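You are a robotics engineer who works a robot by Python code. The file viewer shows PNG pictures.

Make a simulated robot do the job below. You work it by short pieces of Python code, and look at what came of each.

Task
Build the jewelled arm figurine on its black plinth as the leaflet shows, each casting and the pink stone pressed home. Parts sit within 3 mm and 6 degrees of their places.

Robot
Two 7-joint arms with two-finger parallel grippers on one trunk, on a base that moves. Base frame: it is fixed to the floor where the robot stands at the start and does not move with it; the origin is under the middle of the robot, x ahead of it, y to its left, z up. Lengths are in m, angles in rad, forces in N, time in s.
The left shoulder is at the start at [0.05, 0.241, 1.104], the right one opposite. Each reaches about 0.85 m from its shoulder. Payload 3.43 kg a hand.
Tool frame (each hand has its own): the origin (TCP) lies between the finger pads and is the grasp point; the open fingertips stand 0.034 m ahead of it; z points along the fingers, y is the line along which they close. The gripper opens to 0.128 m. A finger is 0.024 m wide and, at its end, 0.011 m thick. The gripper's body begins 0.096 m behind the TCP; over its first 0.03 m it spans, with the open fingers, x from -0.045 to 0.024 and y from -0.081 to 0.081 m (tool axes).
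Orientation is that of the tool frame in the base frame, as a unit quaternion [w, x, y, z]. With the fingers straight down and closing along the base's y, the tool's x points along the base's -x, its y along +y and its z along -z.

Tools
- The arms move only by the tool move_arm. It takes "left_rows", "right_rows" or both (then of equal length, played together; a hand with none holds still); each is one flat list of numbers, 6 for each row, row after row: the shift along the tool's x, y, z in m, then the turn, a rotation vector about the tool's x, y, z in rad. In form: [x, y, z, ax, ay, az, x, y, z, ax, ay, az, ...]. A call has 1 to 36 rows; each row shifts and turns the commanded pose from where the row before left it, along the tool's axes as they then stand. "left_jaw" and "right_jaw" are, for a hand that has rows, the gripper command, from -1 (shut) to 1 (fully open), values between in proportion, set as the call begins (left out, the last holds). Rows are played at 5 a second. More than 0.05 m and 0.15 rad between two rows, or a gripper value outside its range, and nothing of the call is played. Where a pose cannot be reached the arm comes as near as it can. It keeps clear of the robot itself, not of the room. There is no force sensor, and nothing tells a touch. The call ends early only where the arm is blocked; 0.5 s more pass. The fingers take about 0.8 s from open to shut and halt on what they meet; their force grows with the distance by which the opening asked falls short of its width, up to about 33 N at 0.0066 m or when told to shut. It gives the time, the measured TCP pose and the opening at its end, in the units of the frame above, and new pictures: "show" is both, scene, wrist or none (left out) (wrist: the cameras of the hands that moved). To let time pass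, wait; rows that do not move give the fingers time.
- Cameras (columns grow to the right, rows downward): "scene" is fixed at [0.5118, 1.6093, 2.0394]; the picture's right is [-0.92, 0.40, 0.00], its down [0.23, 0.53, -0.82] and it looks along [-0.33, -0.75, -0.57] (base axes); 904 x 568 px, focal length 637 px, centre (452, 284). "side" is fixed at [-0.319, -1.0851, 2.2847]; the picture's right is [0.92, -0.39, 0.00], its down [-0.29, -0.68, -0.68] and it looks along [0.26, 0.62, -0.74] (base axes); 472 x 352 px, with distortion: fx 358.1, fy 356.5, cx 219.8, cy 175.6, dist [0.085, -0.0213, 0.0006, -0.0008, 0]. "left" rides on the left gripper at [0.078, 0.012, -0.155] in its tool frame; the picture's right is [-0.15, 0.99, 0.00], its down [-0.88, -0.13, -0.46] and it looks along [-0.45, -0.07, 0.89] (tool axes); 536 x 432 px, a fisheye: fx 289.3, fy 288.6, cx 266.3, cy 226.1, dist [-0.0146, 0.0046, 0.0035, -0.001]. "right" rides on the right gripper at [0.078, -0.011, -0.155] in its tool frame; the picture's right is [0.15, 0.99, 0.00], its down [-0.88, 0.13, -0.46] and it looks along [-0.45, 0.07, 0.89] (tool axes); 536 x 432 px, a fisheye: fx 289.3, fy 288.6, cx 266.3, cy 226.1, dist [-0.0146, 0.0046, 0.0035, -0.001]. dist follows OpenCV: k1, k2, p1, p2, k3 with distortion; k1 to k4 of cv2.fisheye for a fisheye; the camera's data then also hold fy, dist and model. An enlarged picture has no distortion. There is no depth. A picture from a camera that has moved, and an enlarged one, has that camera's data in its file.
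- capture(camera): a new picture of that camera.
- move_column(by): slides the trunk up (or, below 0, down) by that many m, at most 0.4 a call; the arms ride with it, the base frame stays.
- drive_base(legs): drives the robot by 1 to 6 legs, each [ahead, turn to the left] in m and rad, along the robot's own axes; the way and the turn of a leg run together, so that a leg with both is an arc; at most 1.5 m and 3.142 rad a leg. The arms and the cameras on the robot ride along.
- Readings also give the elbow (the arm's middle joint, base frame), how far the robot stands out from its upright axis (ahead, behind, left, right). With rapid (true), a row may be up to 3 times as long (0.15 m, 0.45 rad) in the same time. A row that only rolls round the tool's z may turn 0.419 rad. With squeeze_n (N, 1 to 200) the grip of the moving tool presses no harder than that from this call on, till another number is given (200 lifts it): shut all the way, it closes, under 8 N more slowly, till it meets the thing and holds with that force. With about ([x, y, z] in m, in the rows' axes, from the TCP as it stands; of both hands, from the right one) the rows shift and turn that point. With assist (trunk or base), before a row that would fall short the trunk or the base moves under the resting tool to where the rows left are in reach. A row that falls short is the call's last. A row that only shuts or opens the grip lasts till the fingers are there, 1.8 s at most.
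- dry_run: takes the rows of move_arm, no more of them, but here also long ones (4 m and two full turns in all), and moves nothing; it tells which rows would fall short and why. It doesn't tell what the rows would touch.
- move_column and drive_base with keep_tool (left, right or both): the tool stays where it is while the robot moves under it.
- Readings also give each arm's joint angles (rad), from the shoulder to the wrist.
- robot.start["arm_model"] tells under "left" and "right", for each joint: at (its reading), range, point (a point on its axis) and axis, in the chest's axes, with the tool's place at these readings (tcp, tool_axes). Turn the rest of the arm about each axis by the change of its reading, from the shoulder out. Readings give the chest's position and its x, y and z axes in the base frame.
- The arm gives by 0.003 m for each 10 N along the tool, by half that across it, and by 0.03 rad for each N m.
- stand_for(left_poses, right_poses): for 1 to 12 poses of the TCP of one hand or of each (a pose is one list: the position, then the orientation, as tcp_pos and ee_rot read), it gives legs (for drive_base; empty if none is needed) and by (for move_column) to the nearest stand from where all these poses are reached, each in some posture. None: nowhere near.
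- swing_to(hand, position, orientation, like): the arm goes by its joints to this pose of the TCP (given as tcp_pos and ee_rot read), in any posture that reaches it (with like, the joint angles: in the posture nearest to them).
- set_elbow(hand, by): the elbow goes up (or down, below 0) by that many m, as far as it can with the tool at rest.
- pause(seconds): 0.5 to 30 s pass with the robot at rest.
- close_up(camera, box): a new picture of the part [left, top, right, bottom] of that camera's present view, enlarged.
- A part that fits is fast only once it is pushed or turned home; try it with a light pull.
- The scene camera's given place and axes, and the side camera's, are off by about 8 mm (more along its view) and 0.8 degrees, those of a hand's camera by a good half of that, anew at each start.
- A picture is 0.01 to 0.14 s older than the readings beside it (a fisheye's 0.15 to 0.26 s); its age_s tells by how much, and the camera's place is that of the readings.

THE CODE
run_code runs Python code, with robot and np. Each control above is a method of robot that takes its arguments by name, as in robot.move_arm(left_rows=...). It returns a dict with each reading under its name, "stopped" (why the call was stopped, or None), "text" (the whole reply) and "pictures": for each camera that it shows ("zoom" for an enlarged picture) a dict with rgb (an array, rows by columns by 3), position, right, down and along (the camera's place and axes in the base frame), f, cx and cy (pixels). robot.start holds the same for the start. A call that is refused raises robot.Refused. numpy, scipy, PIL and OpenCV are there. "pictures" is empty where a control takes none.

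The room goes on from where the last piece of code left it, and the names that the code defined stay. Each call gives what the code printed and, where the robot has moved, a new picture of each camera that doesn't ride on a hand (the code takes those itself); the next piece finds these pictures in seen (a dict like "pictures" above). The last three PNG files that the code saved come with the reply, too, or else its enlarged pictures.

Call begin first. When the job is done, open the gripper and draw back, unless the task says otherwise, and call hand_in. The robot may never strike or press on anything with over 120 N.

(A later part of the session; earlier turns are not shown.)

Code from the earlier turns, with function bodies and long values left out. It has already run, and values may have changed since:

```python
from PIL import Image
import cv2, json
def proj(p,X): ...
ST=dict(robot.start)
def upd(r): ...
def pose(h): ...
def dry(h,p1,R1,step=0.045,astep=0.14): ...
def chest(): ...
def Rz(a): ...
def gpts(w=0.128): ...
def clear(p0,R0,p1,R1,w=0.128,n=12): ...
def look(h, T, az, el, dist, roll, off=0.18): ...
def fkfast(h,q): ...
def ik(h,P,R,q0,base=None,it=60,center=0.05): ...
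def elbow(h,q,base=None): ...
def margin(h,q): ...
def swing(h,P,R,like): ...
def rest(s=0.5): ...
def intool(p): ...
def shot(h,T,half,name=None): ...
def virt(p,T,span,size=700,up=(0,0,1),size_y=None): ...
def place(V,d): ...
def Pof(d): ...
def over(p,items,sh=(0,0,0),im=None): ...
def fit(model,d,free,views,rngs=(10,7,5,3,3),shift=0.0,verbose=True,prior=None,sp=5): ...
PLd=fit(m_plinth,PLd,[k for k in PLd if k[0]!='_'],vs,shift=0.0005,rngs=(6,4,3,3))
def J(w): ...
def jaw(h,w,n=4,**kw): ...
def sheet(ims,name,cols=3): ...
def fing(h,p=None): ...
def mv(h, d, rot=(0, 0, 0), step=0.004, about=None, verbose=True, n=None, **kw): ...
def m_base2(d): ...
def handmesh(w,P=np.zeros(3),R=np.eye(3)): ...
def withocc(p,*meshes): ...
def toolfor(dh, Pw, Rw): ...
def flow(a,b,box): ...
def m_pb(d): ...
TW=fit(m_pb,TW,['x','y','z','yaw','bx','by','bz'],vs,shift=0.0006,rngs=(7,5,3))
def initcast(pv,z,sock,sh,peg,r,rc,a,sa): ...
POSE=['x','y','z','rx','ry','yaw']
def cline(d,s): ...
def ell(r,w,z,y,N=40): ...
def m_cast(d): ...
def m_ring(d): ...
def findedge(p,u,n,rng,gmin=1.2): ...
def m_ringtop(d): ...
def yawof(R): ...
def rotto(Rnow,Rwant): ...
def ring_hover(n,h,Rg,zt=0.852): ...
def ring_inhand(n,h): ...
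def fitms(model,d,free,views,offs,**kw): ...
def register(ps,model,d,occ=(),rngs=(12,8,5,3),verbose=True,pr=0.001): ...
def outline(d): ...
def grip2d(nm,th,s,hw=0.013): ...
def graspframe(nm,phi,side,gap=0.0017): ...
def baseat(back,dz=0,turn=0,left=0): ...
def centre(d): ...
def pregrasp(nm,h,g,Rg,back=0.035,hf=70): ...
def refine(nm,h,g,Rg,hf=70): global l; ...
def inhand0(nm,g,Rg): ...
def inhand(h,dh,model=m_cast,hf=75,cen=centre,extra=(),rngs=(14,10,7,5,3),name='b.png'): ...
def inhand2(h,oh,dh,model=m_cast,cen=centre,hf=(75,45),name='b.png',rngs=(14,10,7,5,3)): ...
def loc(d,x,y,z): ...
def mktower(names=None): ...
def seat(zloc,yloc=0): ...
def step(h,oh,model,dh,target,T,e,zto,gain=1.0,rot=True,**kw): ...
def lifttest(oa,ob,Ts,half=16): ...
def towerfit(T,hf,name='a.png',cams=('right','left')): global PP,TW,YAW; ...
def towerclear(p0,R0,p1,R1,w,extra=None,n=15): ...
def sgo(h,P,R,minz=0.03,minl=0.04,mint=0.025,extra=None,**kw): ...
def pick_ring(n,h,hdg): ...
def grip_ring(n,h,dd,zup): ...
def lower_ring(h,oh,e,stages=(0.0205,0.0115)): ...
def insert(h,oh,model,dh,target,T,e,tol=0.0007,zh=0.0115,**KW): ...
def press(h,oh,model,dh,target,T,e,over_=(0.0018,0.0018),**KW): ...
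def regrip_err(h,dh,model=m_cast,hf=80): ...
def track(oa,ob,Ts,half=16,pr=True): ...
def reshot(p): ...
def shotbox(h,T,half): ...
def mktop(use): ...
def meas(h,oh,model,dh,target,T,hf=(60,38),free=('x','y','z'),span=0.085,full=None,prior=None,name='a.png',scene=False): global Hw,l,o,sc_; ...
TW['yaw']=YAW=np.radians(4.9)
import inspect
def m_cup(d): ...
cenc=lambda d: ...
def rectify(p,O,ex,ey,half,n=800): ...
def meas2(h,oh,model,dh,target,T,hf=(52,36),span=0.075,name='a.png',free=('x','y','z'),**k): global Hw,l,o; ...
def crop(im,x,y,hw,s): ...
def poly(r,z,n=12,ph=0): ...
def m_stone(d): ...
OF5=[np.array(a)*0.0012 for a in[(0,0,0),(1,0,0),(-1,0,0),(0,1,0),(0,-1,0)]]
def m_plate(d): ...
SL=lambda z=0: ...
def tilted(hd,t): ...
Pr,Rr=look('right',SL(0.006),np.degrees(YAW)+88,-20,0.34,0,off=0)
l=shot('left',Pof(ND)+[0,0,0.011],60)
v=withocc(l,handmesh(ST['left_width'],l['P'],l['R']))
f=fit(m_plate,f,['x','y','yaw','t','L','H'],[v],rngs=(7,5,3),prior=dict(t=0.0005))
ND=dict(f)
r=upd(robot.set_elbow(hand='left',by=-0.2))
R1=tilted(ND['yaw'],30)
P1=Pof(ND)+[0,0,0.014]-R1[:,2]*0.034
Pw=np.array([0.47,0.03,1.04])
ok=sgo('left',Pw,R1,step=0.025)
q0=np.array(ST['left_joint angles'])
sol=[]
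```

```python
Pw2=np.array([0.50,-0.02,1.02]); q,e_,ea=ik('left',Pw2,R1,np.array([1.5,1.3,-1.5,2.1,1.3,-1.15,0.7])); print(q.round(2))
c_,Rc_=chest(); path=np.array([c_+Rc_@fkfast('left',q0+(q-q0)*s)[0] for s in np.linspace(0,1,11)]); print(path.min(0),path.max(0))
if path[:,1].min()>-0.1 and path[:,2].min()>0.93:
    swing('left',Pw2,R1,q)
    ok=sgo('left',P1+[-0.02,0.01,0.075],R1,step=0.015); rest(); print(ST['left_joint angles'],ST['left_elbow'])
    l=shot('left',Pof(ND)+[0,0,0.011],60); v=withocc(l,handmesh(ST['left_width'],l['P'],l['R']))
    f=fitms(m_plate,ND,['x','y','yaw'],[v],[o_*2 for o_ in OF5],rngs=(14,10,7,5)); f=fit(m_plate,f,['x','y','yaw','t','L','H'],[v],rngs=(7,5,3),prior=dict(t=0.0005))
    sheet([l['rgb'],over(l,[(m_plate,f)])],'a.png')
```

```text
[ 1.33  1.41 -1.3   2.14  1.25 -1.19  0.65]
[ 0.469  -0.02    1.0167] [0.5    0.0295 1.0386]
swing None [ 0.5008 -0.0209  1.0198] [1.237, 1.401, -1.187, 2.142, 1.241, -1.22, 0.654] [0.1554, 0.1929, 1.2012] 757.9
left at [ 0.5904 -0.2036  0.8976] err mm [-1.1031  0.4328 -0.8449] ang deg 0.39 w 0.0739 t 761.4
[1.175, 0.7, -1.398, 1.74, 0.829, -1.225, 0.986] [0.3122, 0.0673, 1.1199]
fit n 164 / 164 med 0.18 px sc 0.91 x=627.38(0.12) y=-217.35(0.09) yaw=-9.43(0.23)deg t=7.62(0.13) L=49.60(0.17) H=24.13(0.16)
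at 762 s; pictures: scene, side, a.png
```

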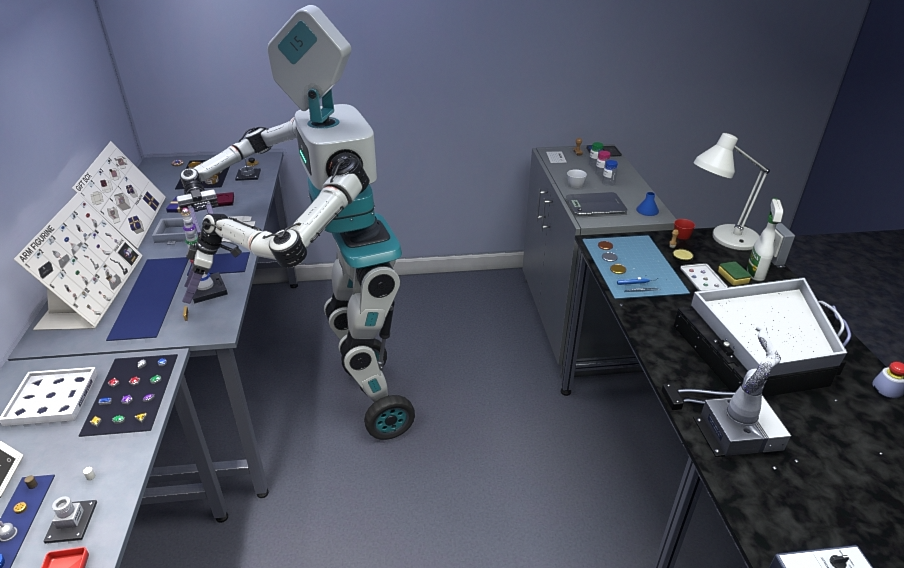

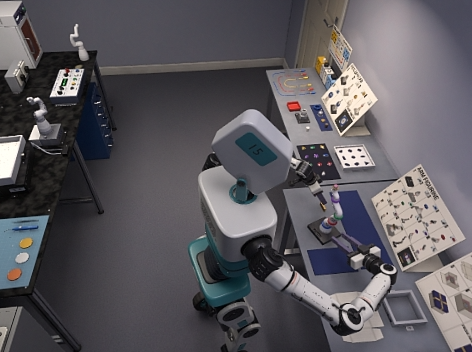

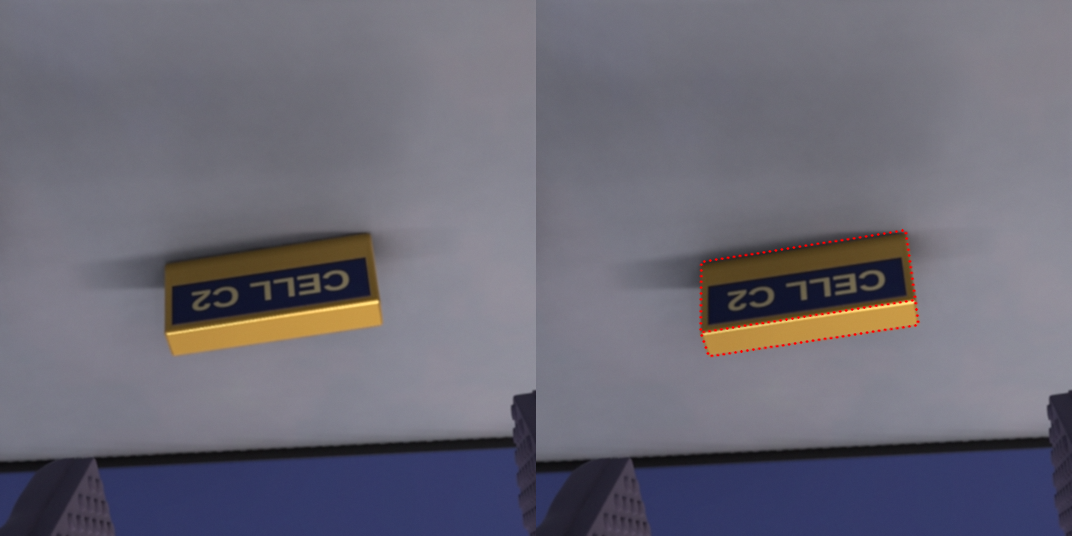

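```python
ND=dict(f); ND.pop('_sh'); h='left'
R1=tilted(ND['yaw'],30)
gp=lambda d: Pof(d)+Rz(d['yaw'])@np.array([0.005,0,0.0158])-R1[:,2]*0.034
P1=gp(ND); print(towerclear(*pose(h),P1,R1,0.074))
mv(h,P1+[0,0,0.028]-l['P'],rot=rotto(l['R'],R1),step=0.008); rest()
l=shot(h,Pof(ND)+[0,0,0.011],70); v=withocc(l,handmesh(ST['left_width'],l['P'],l['R']))
f=fitms(m_plate,ND,['x','y','z','yaw'],[v],OF5,rngs=(12,8,5,3),prior=dict(z=0.0005)); print(Pof(f),np.degrees(f['yaw']),f['_score'])
mv(h,gp(f)-l['P'],rot=rotto(l['R'],R1),step=0.004); rest()
l=shot(h,Pof(ND)+[0,0,0.011],75); v=withocc(l,handmesh(ST['left_width'],l['P'],l['R']))
f=fitms(m_plate,f,['x','y','z','yaw'],[v],OF5,rngs=(12,8,5,3),prior=dict(z=0.0005)); print(Pof(f),np.degrees(f['yaw']),f['_score'])
dd=gp(f)-l['P']; print('to go',dd*1000,np.degrees(rotto(l['R'],R1)))
Image.fromarray(over(l,[(m_plate,f),fing(h,l)])).save('a.png')
```

```text
0.02
left moved [ 23.3 -10.6 -46.6] to [ 0.6135 -0.2143  0.8515] w 0.0739  t 763.7
[ 0.6277 -0.2166  0.78  ] -9.564120815075011 0.9082316228785889
left moved [  2.5  -1.3 -25.7] to [ 0.616  -0.2157  0.8259] w 0.0739  t 766.0
[ 0.6275 -0.2163  0.7802] -9.55088454454959 0.8937273996607065
to go [-0.2173  1.0251 -0.5208] [-0.0537 -0.2207 -0.1209]
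at 767 s; pictures: scene, side, a.png
```

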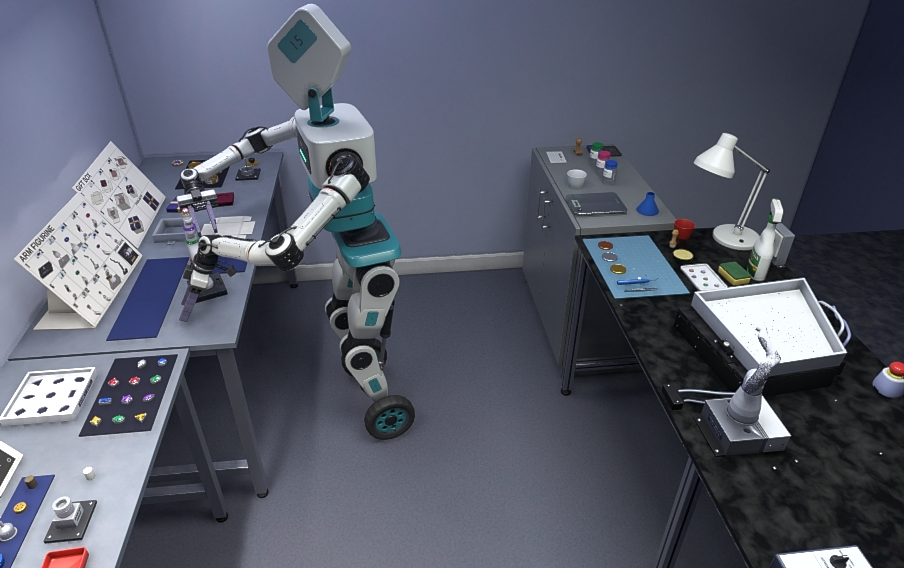

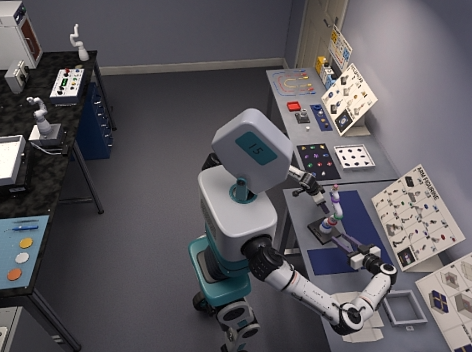

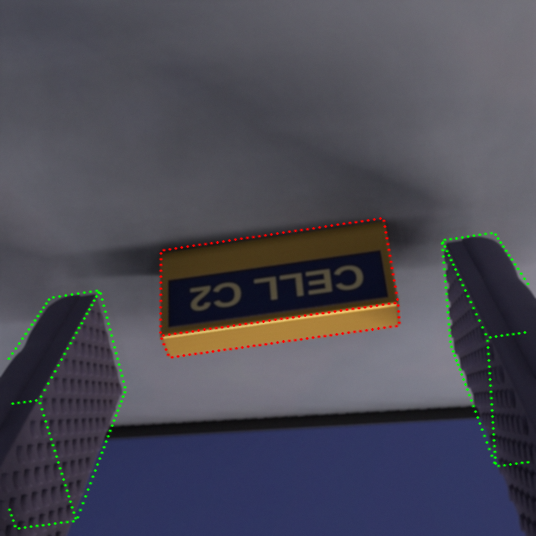

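```python
jaw(h,0.0,n=8,squeeze_n=7); jaw(h,0.0,n=4,squeeze_n=200)
P,R=pose(h); X=R.T@(Pof(f)-P); DN=dict(f); DN.pop('_sh',None); DN.update(x=X[0],y=0,z=X[2],R0=R.T@Rz(f['yaw']),rx=0,ry=0,yaw=0); print(X)
mv(h,[0,0,0.012],step=0.003); mv(h,[-0.01,0.005,0.04],step=0.01); rest()
P,R=pose(h); p=shot(h,P+R@cenc(DN),70); v=withocc(intool(p),handmesh(ST[h+'_width']+0.001))
g=fit(m_plate,DN,POSE,[v],rngs=(10,7,5,3),prior=dict(x=0.001,y=0.001,z=0.001,rx=0.02,ry=0.02,yaw=0.02))
Image.fromarray(over(v,[(m_plate,g)])).save('a.png')
```

```text
jaw left 0.0496 None 770.5
jaw left 0.0492 None 771.4
[0.0126 0.0015 0.0455]
left moved [ 1.1  0.1 12.2] to [ 0.6169 -0.2158  0.8382] w 0.0492  t 772.7
left moved [-13.1   6.3  38.7] to [ 0.6038 -0.2095  0.8769] w 0.0492  t 774.1
fit n 196 / 196 med 0.28 px sc 0.86 x=11.83(0.16) y=-0.18(0.15) z=45.88(0.50) rx=-0.10(0.46)deg ry=-1.79(0.32)deg yaw=0.14(0.53)deg
at 775 s; pictures: scene, side, a.png
```

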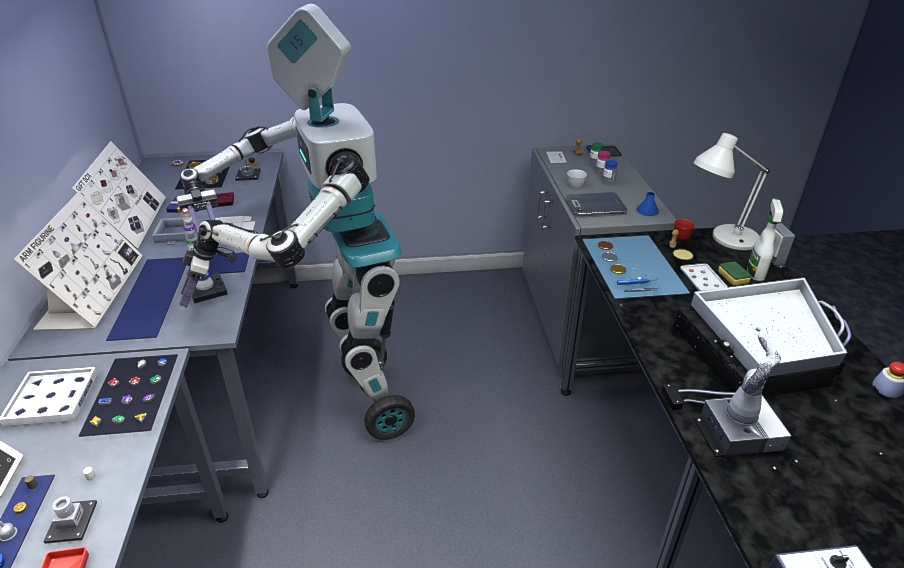

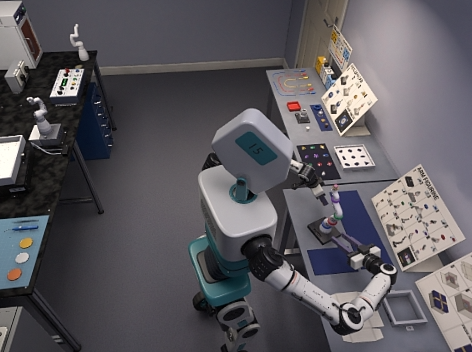

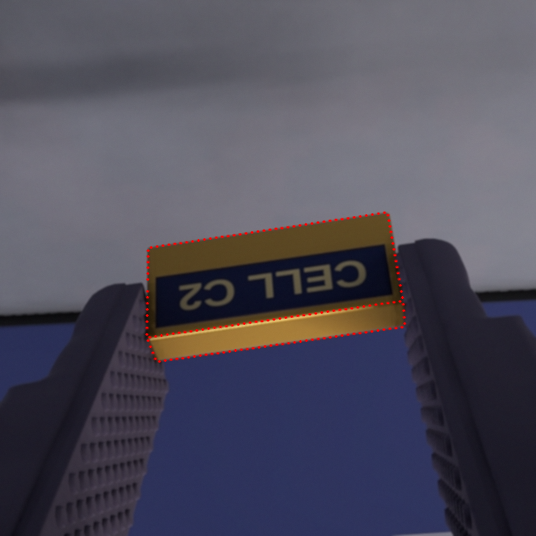

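```python
DN=dict(g); DN.pop('_sh'); DN['ry']*=0.6
Pt,Rt=toolfor(DN,SL(0),Rz(YAW)); plx=place(m_plate(DN)[0],DN)
def handgap(Pa,Ra,wa,oh):
    Po,Ro=pose(oh); A=gpts(wa)@Ra.T+Pa; B=gpts(ST[oh+'_width'])@Ro.T+Po; return np.linalg.norm(A[:,None]-B[None],axis=2).min()
print('hands',handgap(Pt+[0,0,0.03],Rt,0.05,'right'),handgap(Pt+[-0.04,0,0.04],Rt,0.05,'right'),handgap(Pt+[0,0,-0.007],Rt,0.07,'right'))
ok=sgo(h,[0.47,-0.21,0.89],Rt,step=0.02,extra=plx)
ok=ok and sgo(h,Pt+[-0.04,0,0.04],Rt,step=0.015,extra=plx); rest(); print(ST['left_joint angles'],ST['left_elbow'])
if ok:
    TOP=mktop(['plinth','base','blue'])
    vs=towerfit(SL(0.012)+[0.015,0,0],(75,75))
```

```text
hands 0.04333360530675683 0.059677479311707554 0.03348767363256885
left at [ 0.4706 -0.2116  0.8885] err mm [ 0.6 -1.6 -1.5] ang deg 0.45 w 0.0492 t 776.5
left at [ 0.4574 -0.3454  0.8882] err mm [1.6865 1.5576 2.4707] ang deg 0.32 w 0.0492 t 779.0
[1.059, 0.267, -1.468, 1.904, 0.586, -1.735, 1.63] [0.3399, -0.0539, 1.0703]
fit n 1270 / 1350 med 0.45 px sc 0.69 x=552.59(0.43) y=-342.49(0.44) z=799.89(0.18) yaw=4.65(0.06)deg
  shifts [[0.06, -0.77, -0.48], [-0.07, 0.77, 1.28]]
at 780 s; pictures: scene, side, a.png
```

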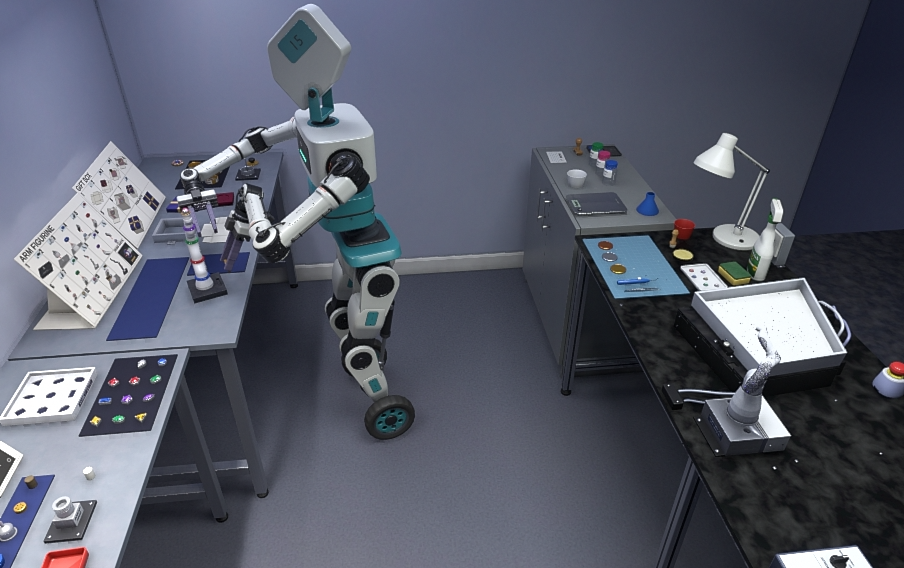

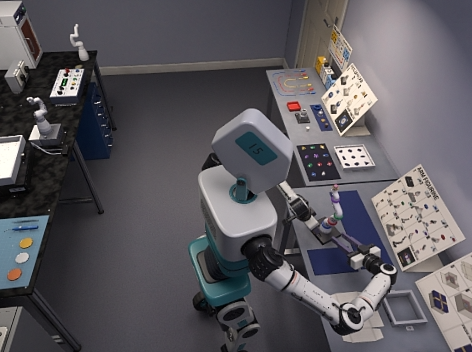

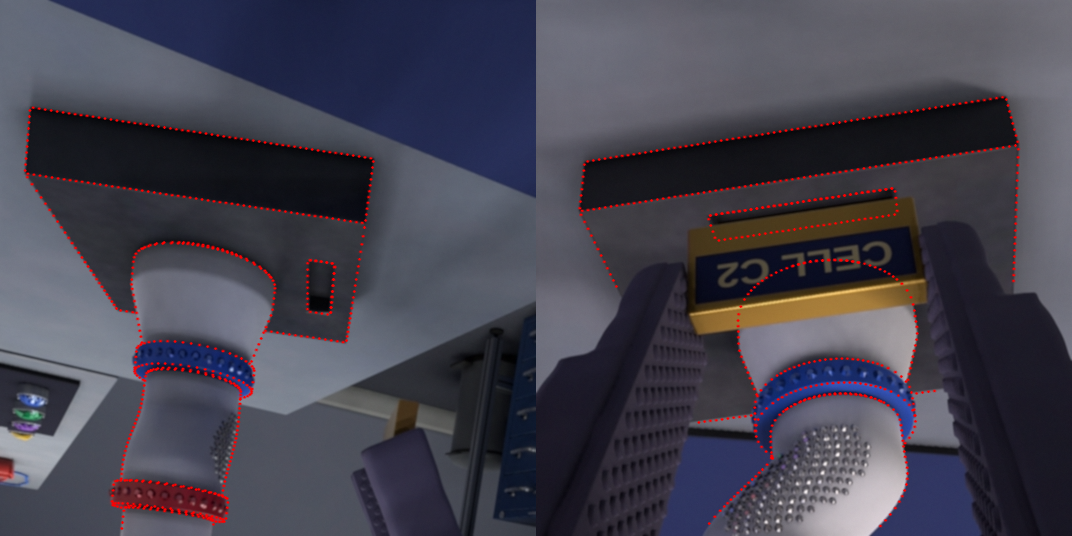

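```python
o=shot('right',SL(0),30); o,=register([o],TOP,TW,[])
O=place(np.array([[(PLd['s0']+PLd['s1'])/2,0.0253,-0.003]]),TW)[0]
im=rectify(o,O,Rz(YAW)[:,0],np.array([0,0,-1.]),0.01,600); im=np.clip(im.astype(float)*2.5,0,255).astype(np.uint8)
for z in range(0,11,1): y=int(300+(z-3)*30); cv2.line(im,(0,y),(20 if z%5 else 50,y),(255,0,0),1)
Image.fromarray(im).save('c.png')
g,vs=inhand2('left','right',DN,model=m_plate,cen=cenc,hf=(70,40),name='b.png',rngs=(10,7,5,3))
DN=dict(g); DN.pop('_sh')
Pt,Rt=toolfor(DN,SL(0),Rz(YAW))
P,R=pose(h); print(towerclear(P,R,Pt+[0,0,0.016],Rt,0.05))
mv(h,Pt+[-0.003,0,0.022]-P,rot=rotto(R,Rt),step=0.006); rest()
T=SL(0.006); KW=dict(hf=(72,40),span=0.075,free=('x','y','z','rx','ry','yaw'))
e=meas2('left','right',m_plate,DN,SL(0),T,**KW); print('yaw err',np.degrees(Hw['yaw']-YAW))
```

```text
reg right [-0.04 -2.72  0.63] sc 0.58
fit n 230 / 233 med 0.35 px sc 0.80 x=12.84(0.51) y=-0.35(0.67) z=45.54(0.59) rx=-0.06(0.30)deg ry=-1.28(0.35)deg yaw=0.33(0.31)deg
  shifts [[-0.8, 0.17, 0.33], [0.86, -0.18, -0.34]]
0.016
left moved [ 33.3  -2.4 -21.3] to [ 0.4908 -0.3478  0.8669] w 0.0492  t 781.2
offset mm [-5.63 -1.27 22.51] sc 0.76 tilt [-0.74 -0.64] tcp [ 0.4915 -0.3485  0.8671]
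yaw err -0.8099725712912124
at 782 s; pictures: scene, side, c.png, b.png, a.png
```

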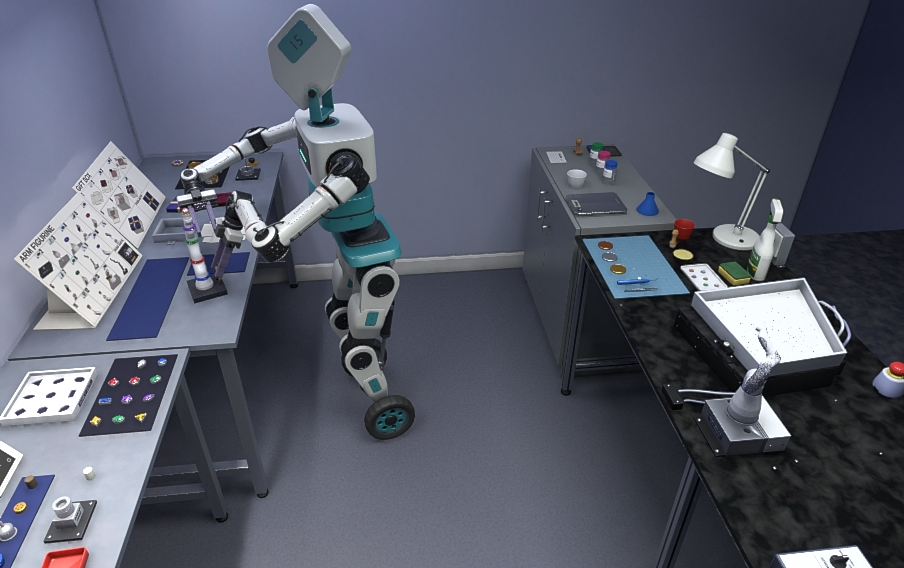

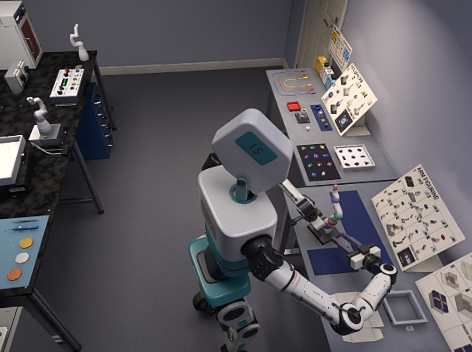

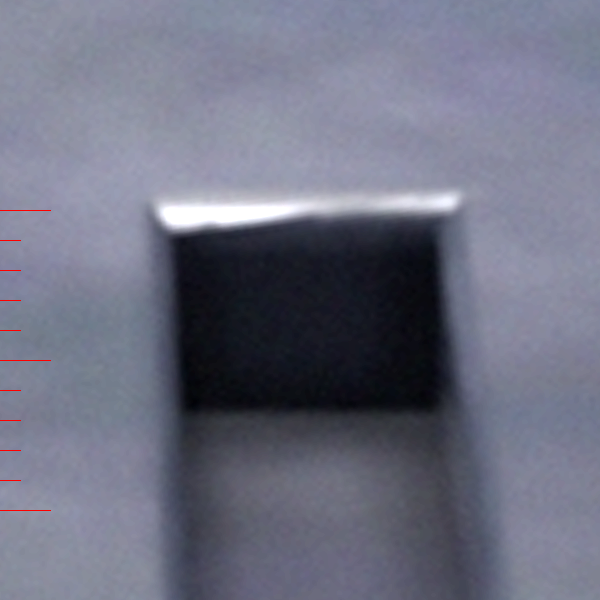

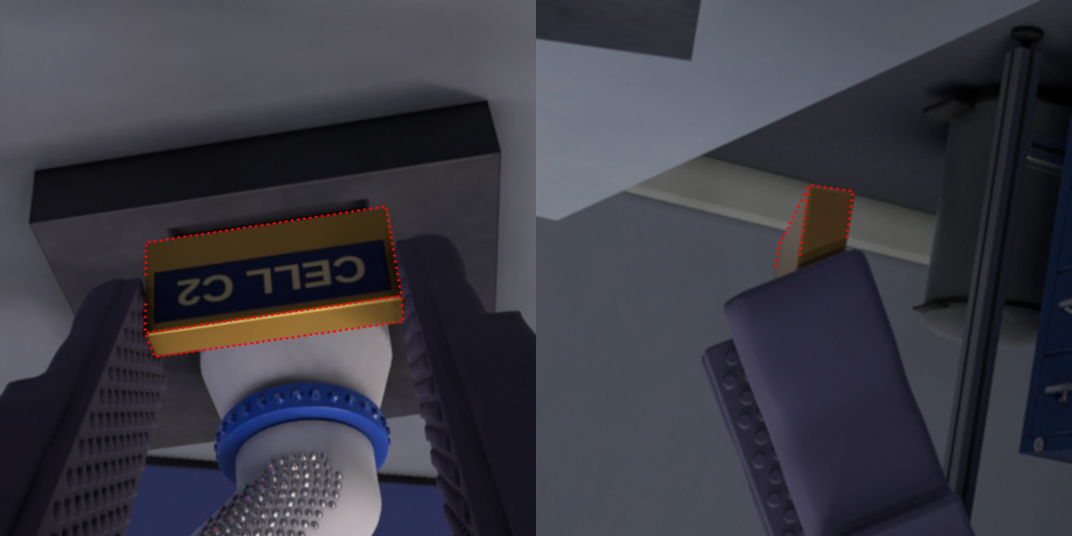

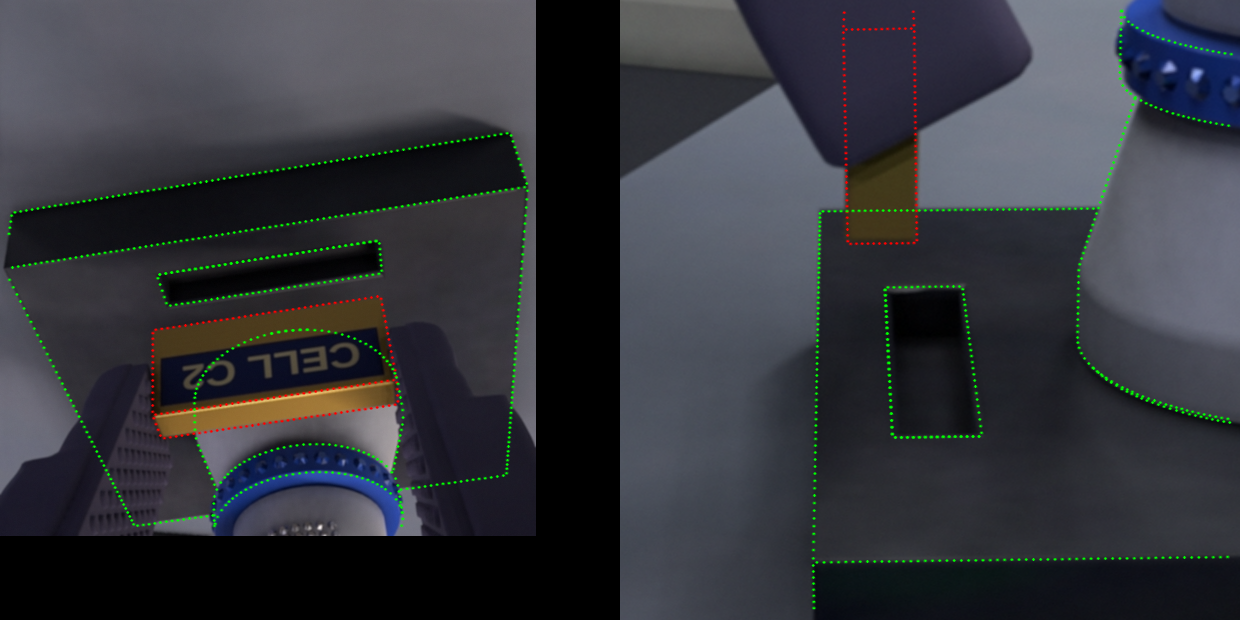

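```python
def step2(zto,gain=0.8,rot=0.0):
    global e
    rv=-np.array([Hw['rx'],Hw['ry'],Hw['yaw']-YAW])*rot
    mv('left',[-gain*e[0],-gain*e[1],zto-e[2]],rot=rv,about=Pof(Hw),step=0.002); rest()
    e=meas2('left','right',m_plate,DN,SL(0),T,**KW); print('   yaw err %.2f'%np.degrees(Hw['yaw']-YAW))
step2(0.008,0.95,0.8); step2(0.0035,0.8,0.5)
for k in range(4):
    if np.hypot(*e[:2])<0.0005: break
    step2(0.003,0.7)
```

```text
left moved [  5.6  -0.2 -13.6] to [ 0.4962 -0.3479  0.8535] w 0.0492  t 783.6
offset mm [-0.49  0.23  7.83] sc 0.82 tilt [0.32 0.35] tcp [ 0.4963 -0.3481  0.8536]
   yaw err 0.08
left moved [-0.4 -0.6 -2.9] to [ 0.4956 -0.3486  0.8508] w 0.0492  t 785.1
offset mm [-0.41  0.06  4.14] sc 0.83 tilt [0.55 0.53] tcp [ 0.4963 -0.3485  0.8502]
   yaw err 0.34
at 786 s; pictures: scene, side, a.png
```

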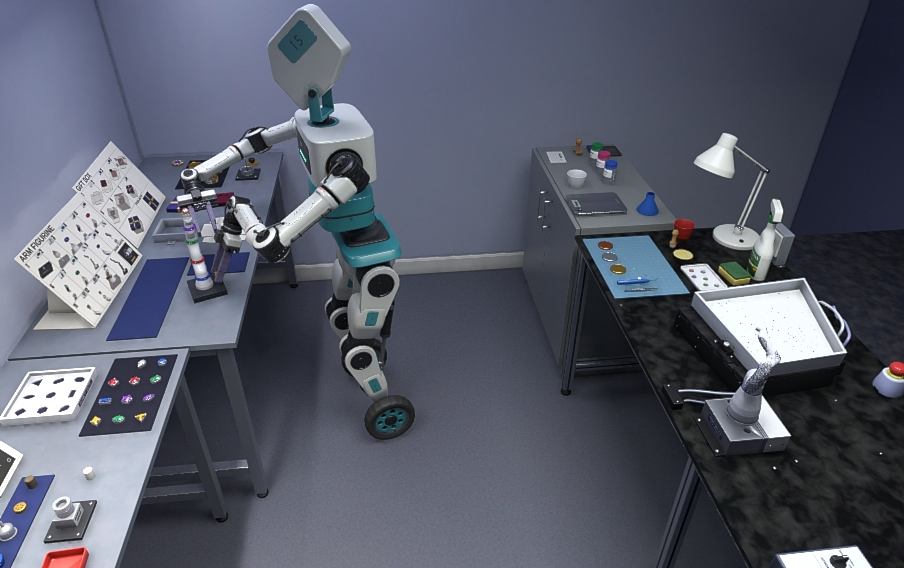

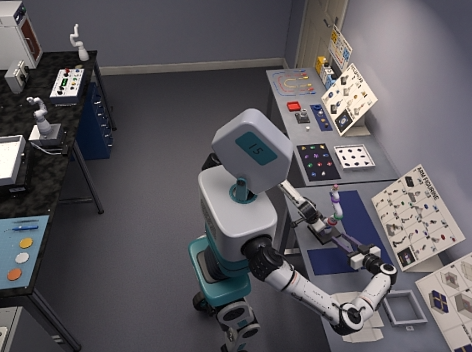

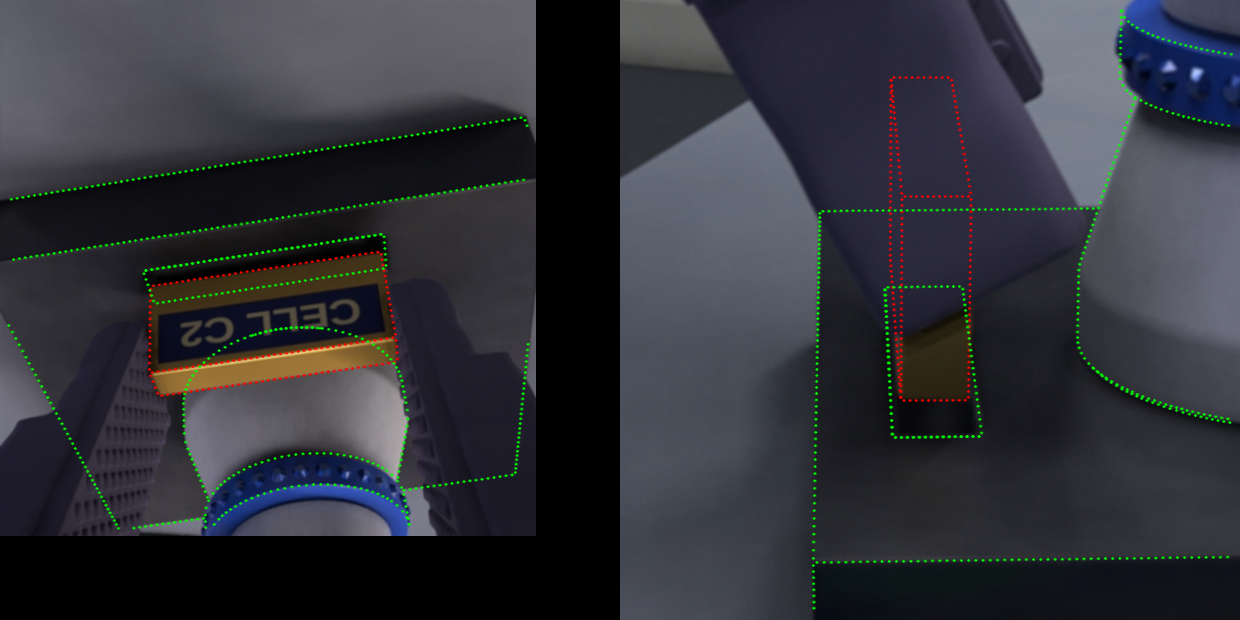

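```python
step2(0.0012,0.7)
if np.hypot(*e[:2])>0.0008: step2(0.0012,0.7)
if np.hypot(*e[:2])<0.0009:
    step2(-0.0025,0.5)
    if e[2]<-0.0012: step2(-0.0062,0.3)
```

```text
left moved [ 1.   1.4 -4.2] to [ 0.4965 -0.3472  0.8465] w 0.0492  t 786.3
offset mm [ 0.04 -0.05  1.28] sc 0.83 tilt [ 0.53 -0.26] tcp [ 0.4969 -0.3473  0.8465]
   yaw err 0.33
left moved [ 1.7 -0.3 -3.7] to [ 0.4981 -0.3475  0.8428] w 0.0492  t 787.5
offset mm [-0.33  0.2  -2.94] sc 0.86 tilt [1.   0.71] tcp [ 0.4974 -0.348   0.8422]
   yaw err 0.78
left moved [-0.1 -0.6 -4. ] to [ 0.4979 -0.3483  0.839 ] w 0.0492  t 788.7
offset mm [ 1.21 -0.23 -6.91] sc 0.89 tilt [0.87 0.53] tcp [ 0.498  -0.3482  0.8394]
   yaw err 0.67
at 789 s; pictures: scene, side, a.png
```

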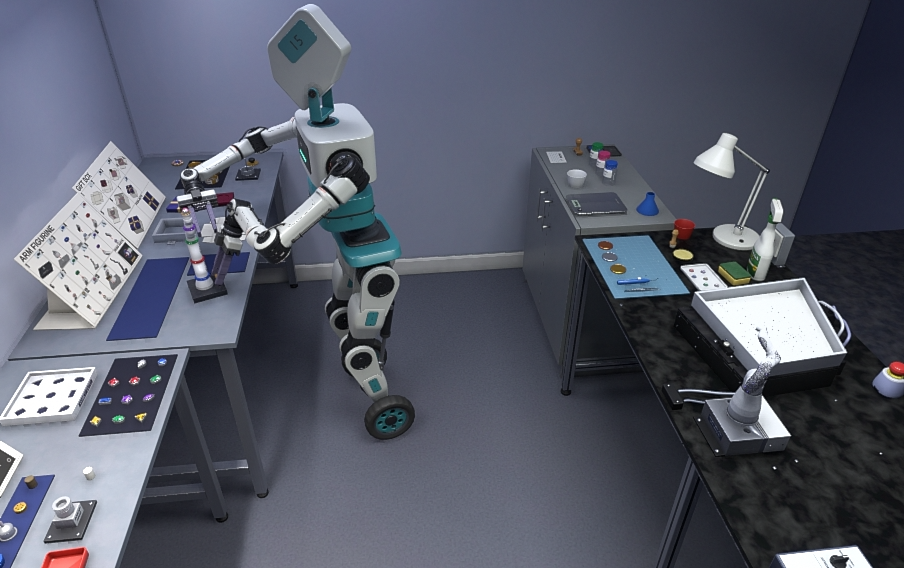

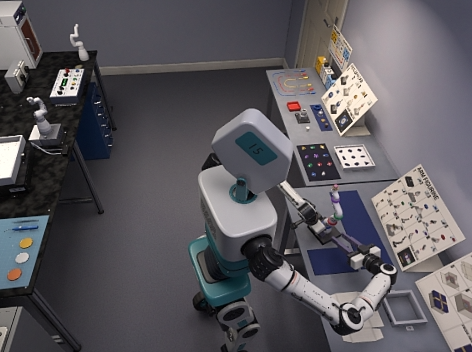

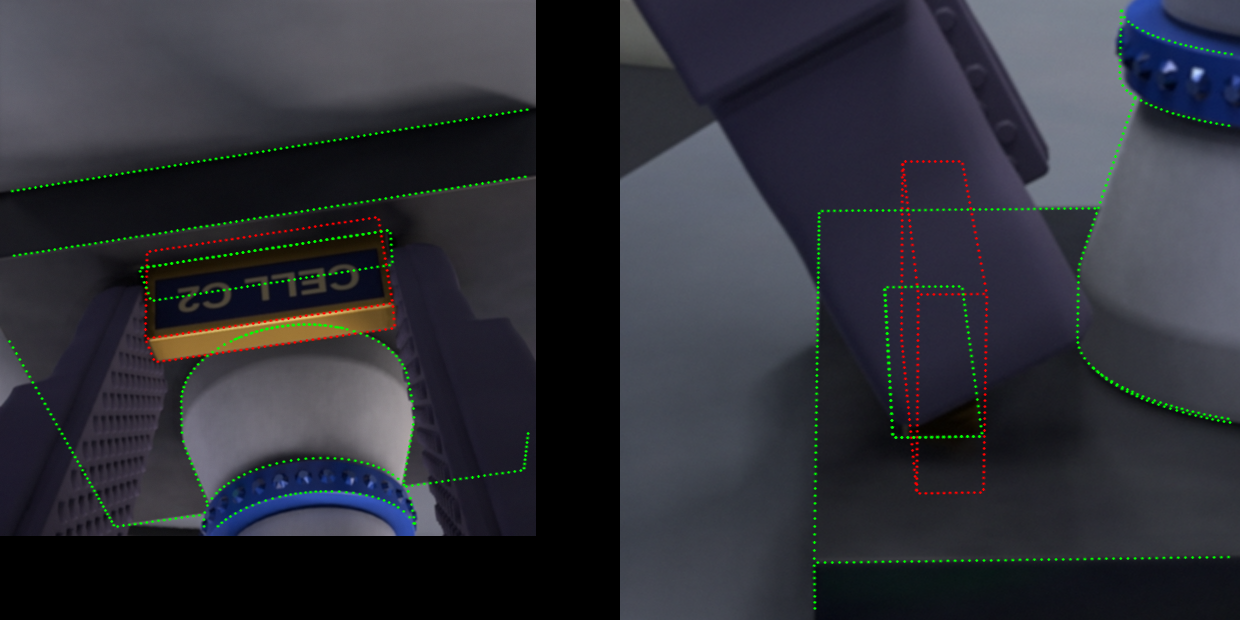

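```python
oa=shotbox('right',SL(0.01)+[0.01,0,0],40); la=shotbox('left',SL(0.005),72)
TS={'finger':SL(0.012)+[0.014,-0.034,0],'cone':seat(0.036)+[-0.018,-0.012,0]}
def platez():
    lb=reshot(la); out=[]
    for X in (SL(0.009)+[-0.004,0,0], place(np.array([[-0.06,0.045,0]]),TW)[0]):
        u,v=proj(la,X)[0].round().astype(int); out.append(flow(la,lb,[u-40,v-14,u+40,v+14]))
    px=(proj(la,SL(0.001))-proj(la,SL(0)))[0]
    print('   plate rel. plinth up mm %.2f'%((out[0][1]-out[1][1])/px[1]),np.round(out,2).tolist())
for dz in (0.0015,0.0015,0.0015):
    mv('left',[0,0,-dz],step=0.001); rest(); track(oa,reshot(oa),TS,half=12); platez()
sheet([reshot(la)['rgb'],virt(reshot(oa),T,0.06,536)['rgb']],'a.png')
```

```text
left moved [-0.1  0.  -0.1] to [ 0.4978 -0.3483  0.8388] w 0.0492  t 789.7
   finger side 0.20 up -0.16 (0.95); cone side 0.22 up -0.12 (1.00)
   plate rel. plinth up mm -0.29 [[0.02, 0.0, 1.0], [0.97, 1.01, 1.0]]
left moved [ 0.  -0.1 -0.1] to [ 0.4978 -0.3484  0.8387] w 0.0492  t 790.8
   finger side 0.33 up -0.31 (0.94); cone side 0.34 up -0.27 (0.98)
   plate rel. plinth up mm -0.30 [[0.02, 0.0, 1.0], [4.2, 1.04, 1.0]]
left moved [-0.1 -0.1  0. ] to [ 0.4977 -0.3484  0.8386] w 0.0492  t 791.8
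   finger side 0.32 up -0.31 (0.94); cone side 0.34 up -0.30 (0.99)
   plate rel. plinth up mm -0.88 [[0.03, 0.0, 1.0], [-1.85, 3.02, 1.0]]
at 792 s; pictures: scene, side, a.png
```

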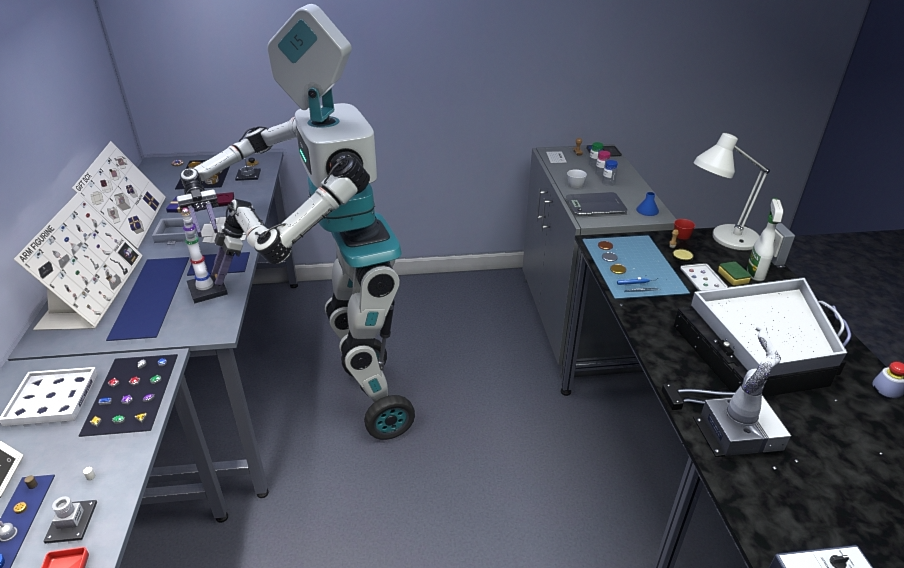

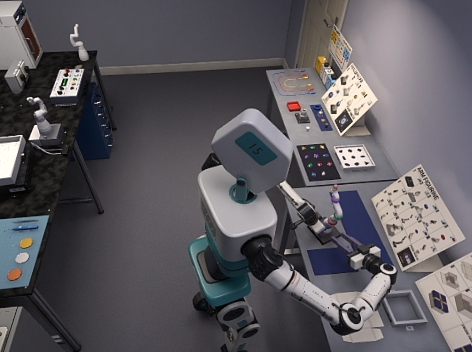

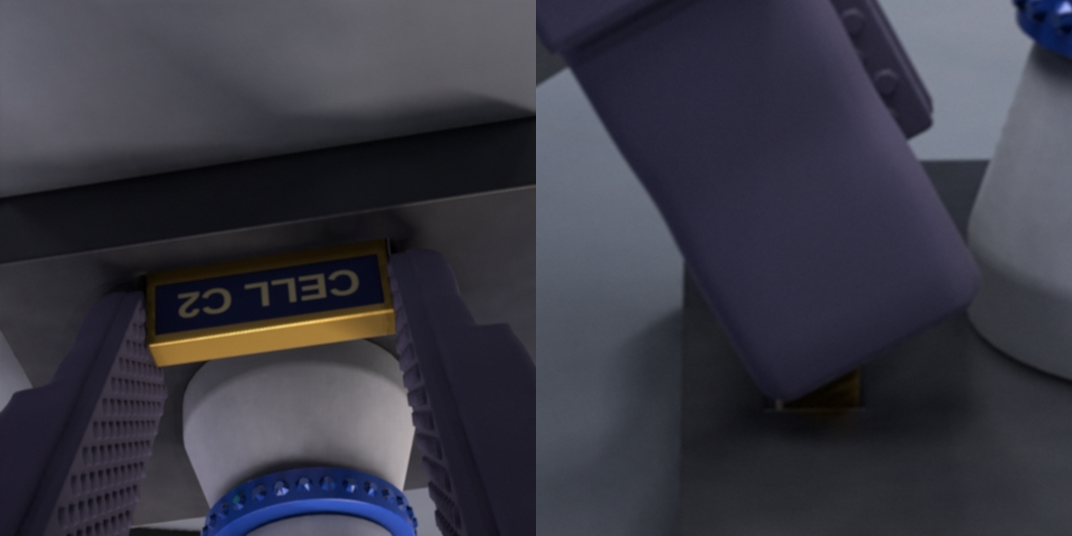

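```python
up_=0
for dz in (0.002,0.002,0.001,0.001,0.001):
    mv('left',[0,0,dz],step=0.001); up_+=dz; rest(); t_=track(oa,reshot(oa),TS,half=12)
    if t_['finger'][1]-t_['cone'][1]>0.6 or t_['cone'][1]>0.25: break
print(up_)
sheet([reshot(la)['rgb'],virt(reshot(oa),T,0.06,536)['rgb']],'a.png')
```

```text
left moved [0.  0.  0.1] to [ 0.4976 -0.3484  0.8386] w 0.0492  t 793.0
   finger side 0.08 up -0.26 (0.94); cone side 0.11 up -0.25 (0.98)
left moved [ 0.2 -0.1  0.2] to [ 0.4978 -0.3486  0.8389] w 0.0492  t 794.3
   finger side 0.03 up -0.16 (0.95); cone side 0.01 up -0.12 (0.99)
left moved [-0.3  0.9  0.1] to [ 0.4975 -0.3477  0.839 ] w 0.0492  t 795.7
   finger side -0.21 up 0.49 (0.93); cone side -0.03 up -0.02 (1.00)
left moved [ 0.4 -0.7  2.9] to [ 0.4979 -0.3484  0.8416] w 0.0492  t 796.9
   finger side -0.46 up 1.73 (0.88); cone side -0.02 up -0.01 (1.00)
0.006
at 797 s; pictures: scene, side, a.png
```

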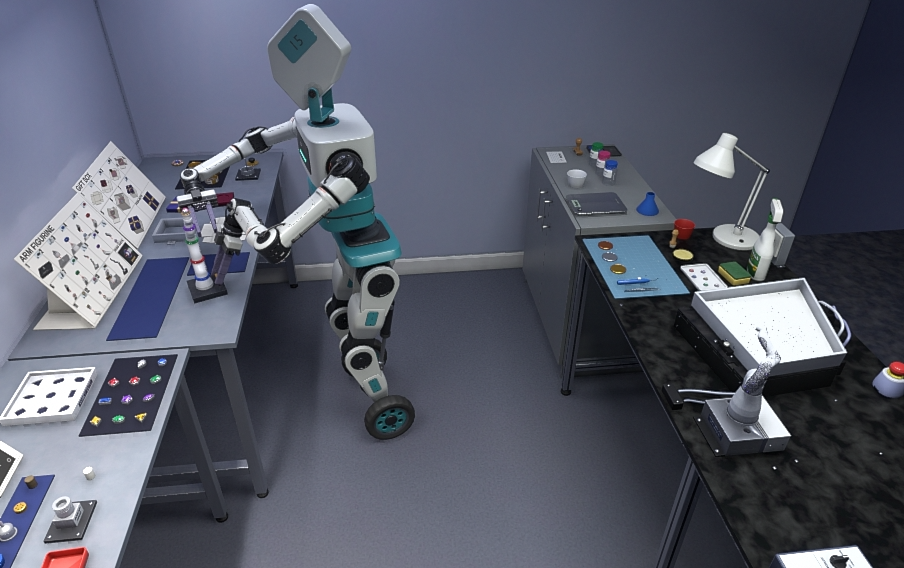

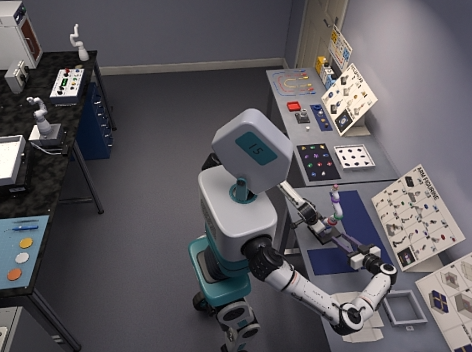

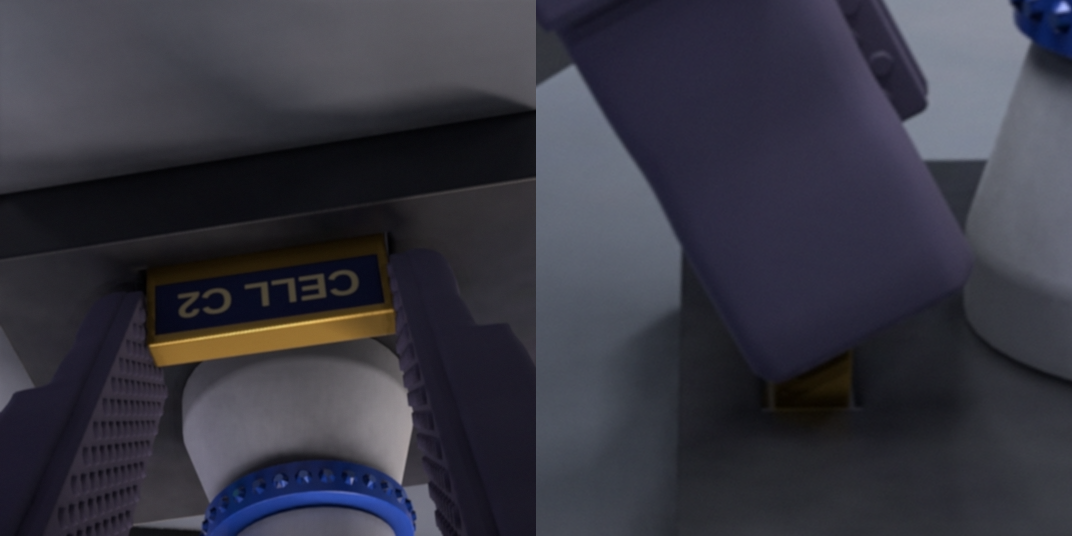

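```python
mv('left',[0,0,-0.002],step=0.001); rest(); t_=track(oa,reshot(oa),TS,half=12)
for dz in (0.003,0.002,0.002):
    mv('left',[0,0,-dz],step=0.001); rest(); t_=track(oa,reshot(oa),TS,half=12)
im0=virt(reshot(oa),T,0.06,536)['rgb']
up_=0
for dz in (0.003,0.003,0.001,0.001,0.001):
    mv('left',[0,0,dz],step=0.001); up_+=dz; rest(); t_=track(oa,reshot(oa),TS,half=12)
    if t_['finger'][1]-t_['cone'][1]>0.45 or t_['cone'][1]>0.2: break
print(up_)
sheet([im0,virt(reshot(oa),T,0.06,536)['rgb']],'a.png')
```

```text
left moved [-0.6  0.7 -2.9] to [ 0.4973 -0.3479  0.8388] w 0.0492  t 798.1
   finger side -0.01 up 0.05 (0.95); cone side 0.06 up -0.06 (0.99)
left moved [-0.2  0.  -0.2] to [ 0.497  -0.348   0.8385] w 0.0492  t 799.6
   finger side 0.26 up -0.20 (0.93); cone side 0.37 up -0.26 (0.99)
left moved [ 0.1  0.1 -0.1] to [ 0.4971 -0.3479  0.8383] w 0.0492  t 800.9
   finger side 0.46 up -0.42 (0.95); cone side 0.59 up -0.47 (0.99)
left moved [-0.1  0.   0. ] to [ 0.4966 -0.3477  0.8389] w 0.0492  t 802.2
   finger side 0.68 up -0.63 (0.94); cone side 0.80 up -0.67 (0.99)
left moved [ 0.3 -0.1  0.2] to [ 0.497  -0.3478  0.8391] w 0.0492  t 803.7
   finger side 0.43 up -0.75 (0.95); cone side 0.45 up -0.66 (1.00)
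left moved [ 0.2 -0.1  0.3] to [ 0.4972 -0.348   0.8394] w 0.0492  t 805.2
   finger side 0.16 up -0.46 (0.95); cone side 0.14 up -0.35 (0.99)
left moved [0.9 0.2 0.9] to [ 0.4981 -0.3478  0.8403] w 0.0492  t 806.2
   finger side 0.17 up -0.26 (0.95); cone side 0.16 up -0.19 (0.99)
left moved [-0.4  0.8 -0.3] to [ 0.4977 -0.3469  0.84  ] w 0.0492  t 807.4
   finger side -0.13 up 0.46 (0.93); cone side 0.04 up -0.17 (1.00)
0.008
at 808 s; pictures: scene, side, a.png
```

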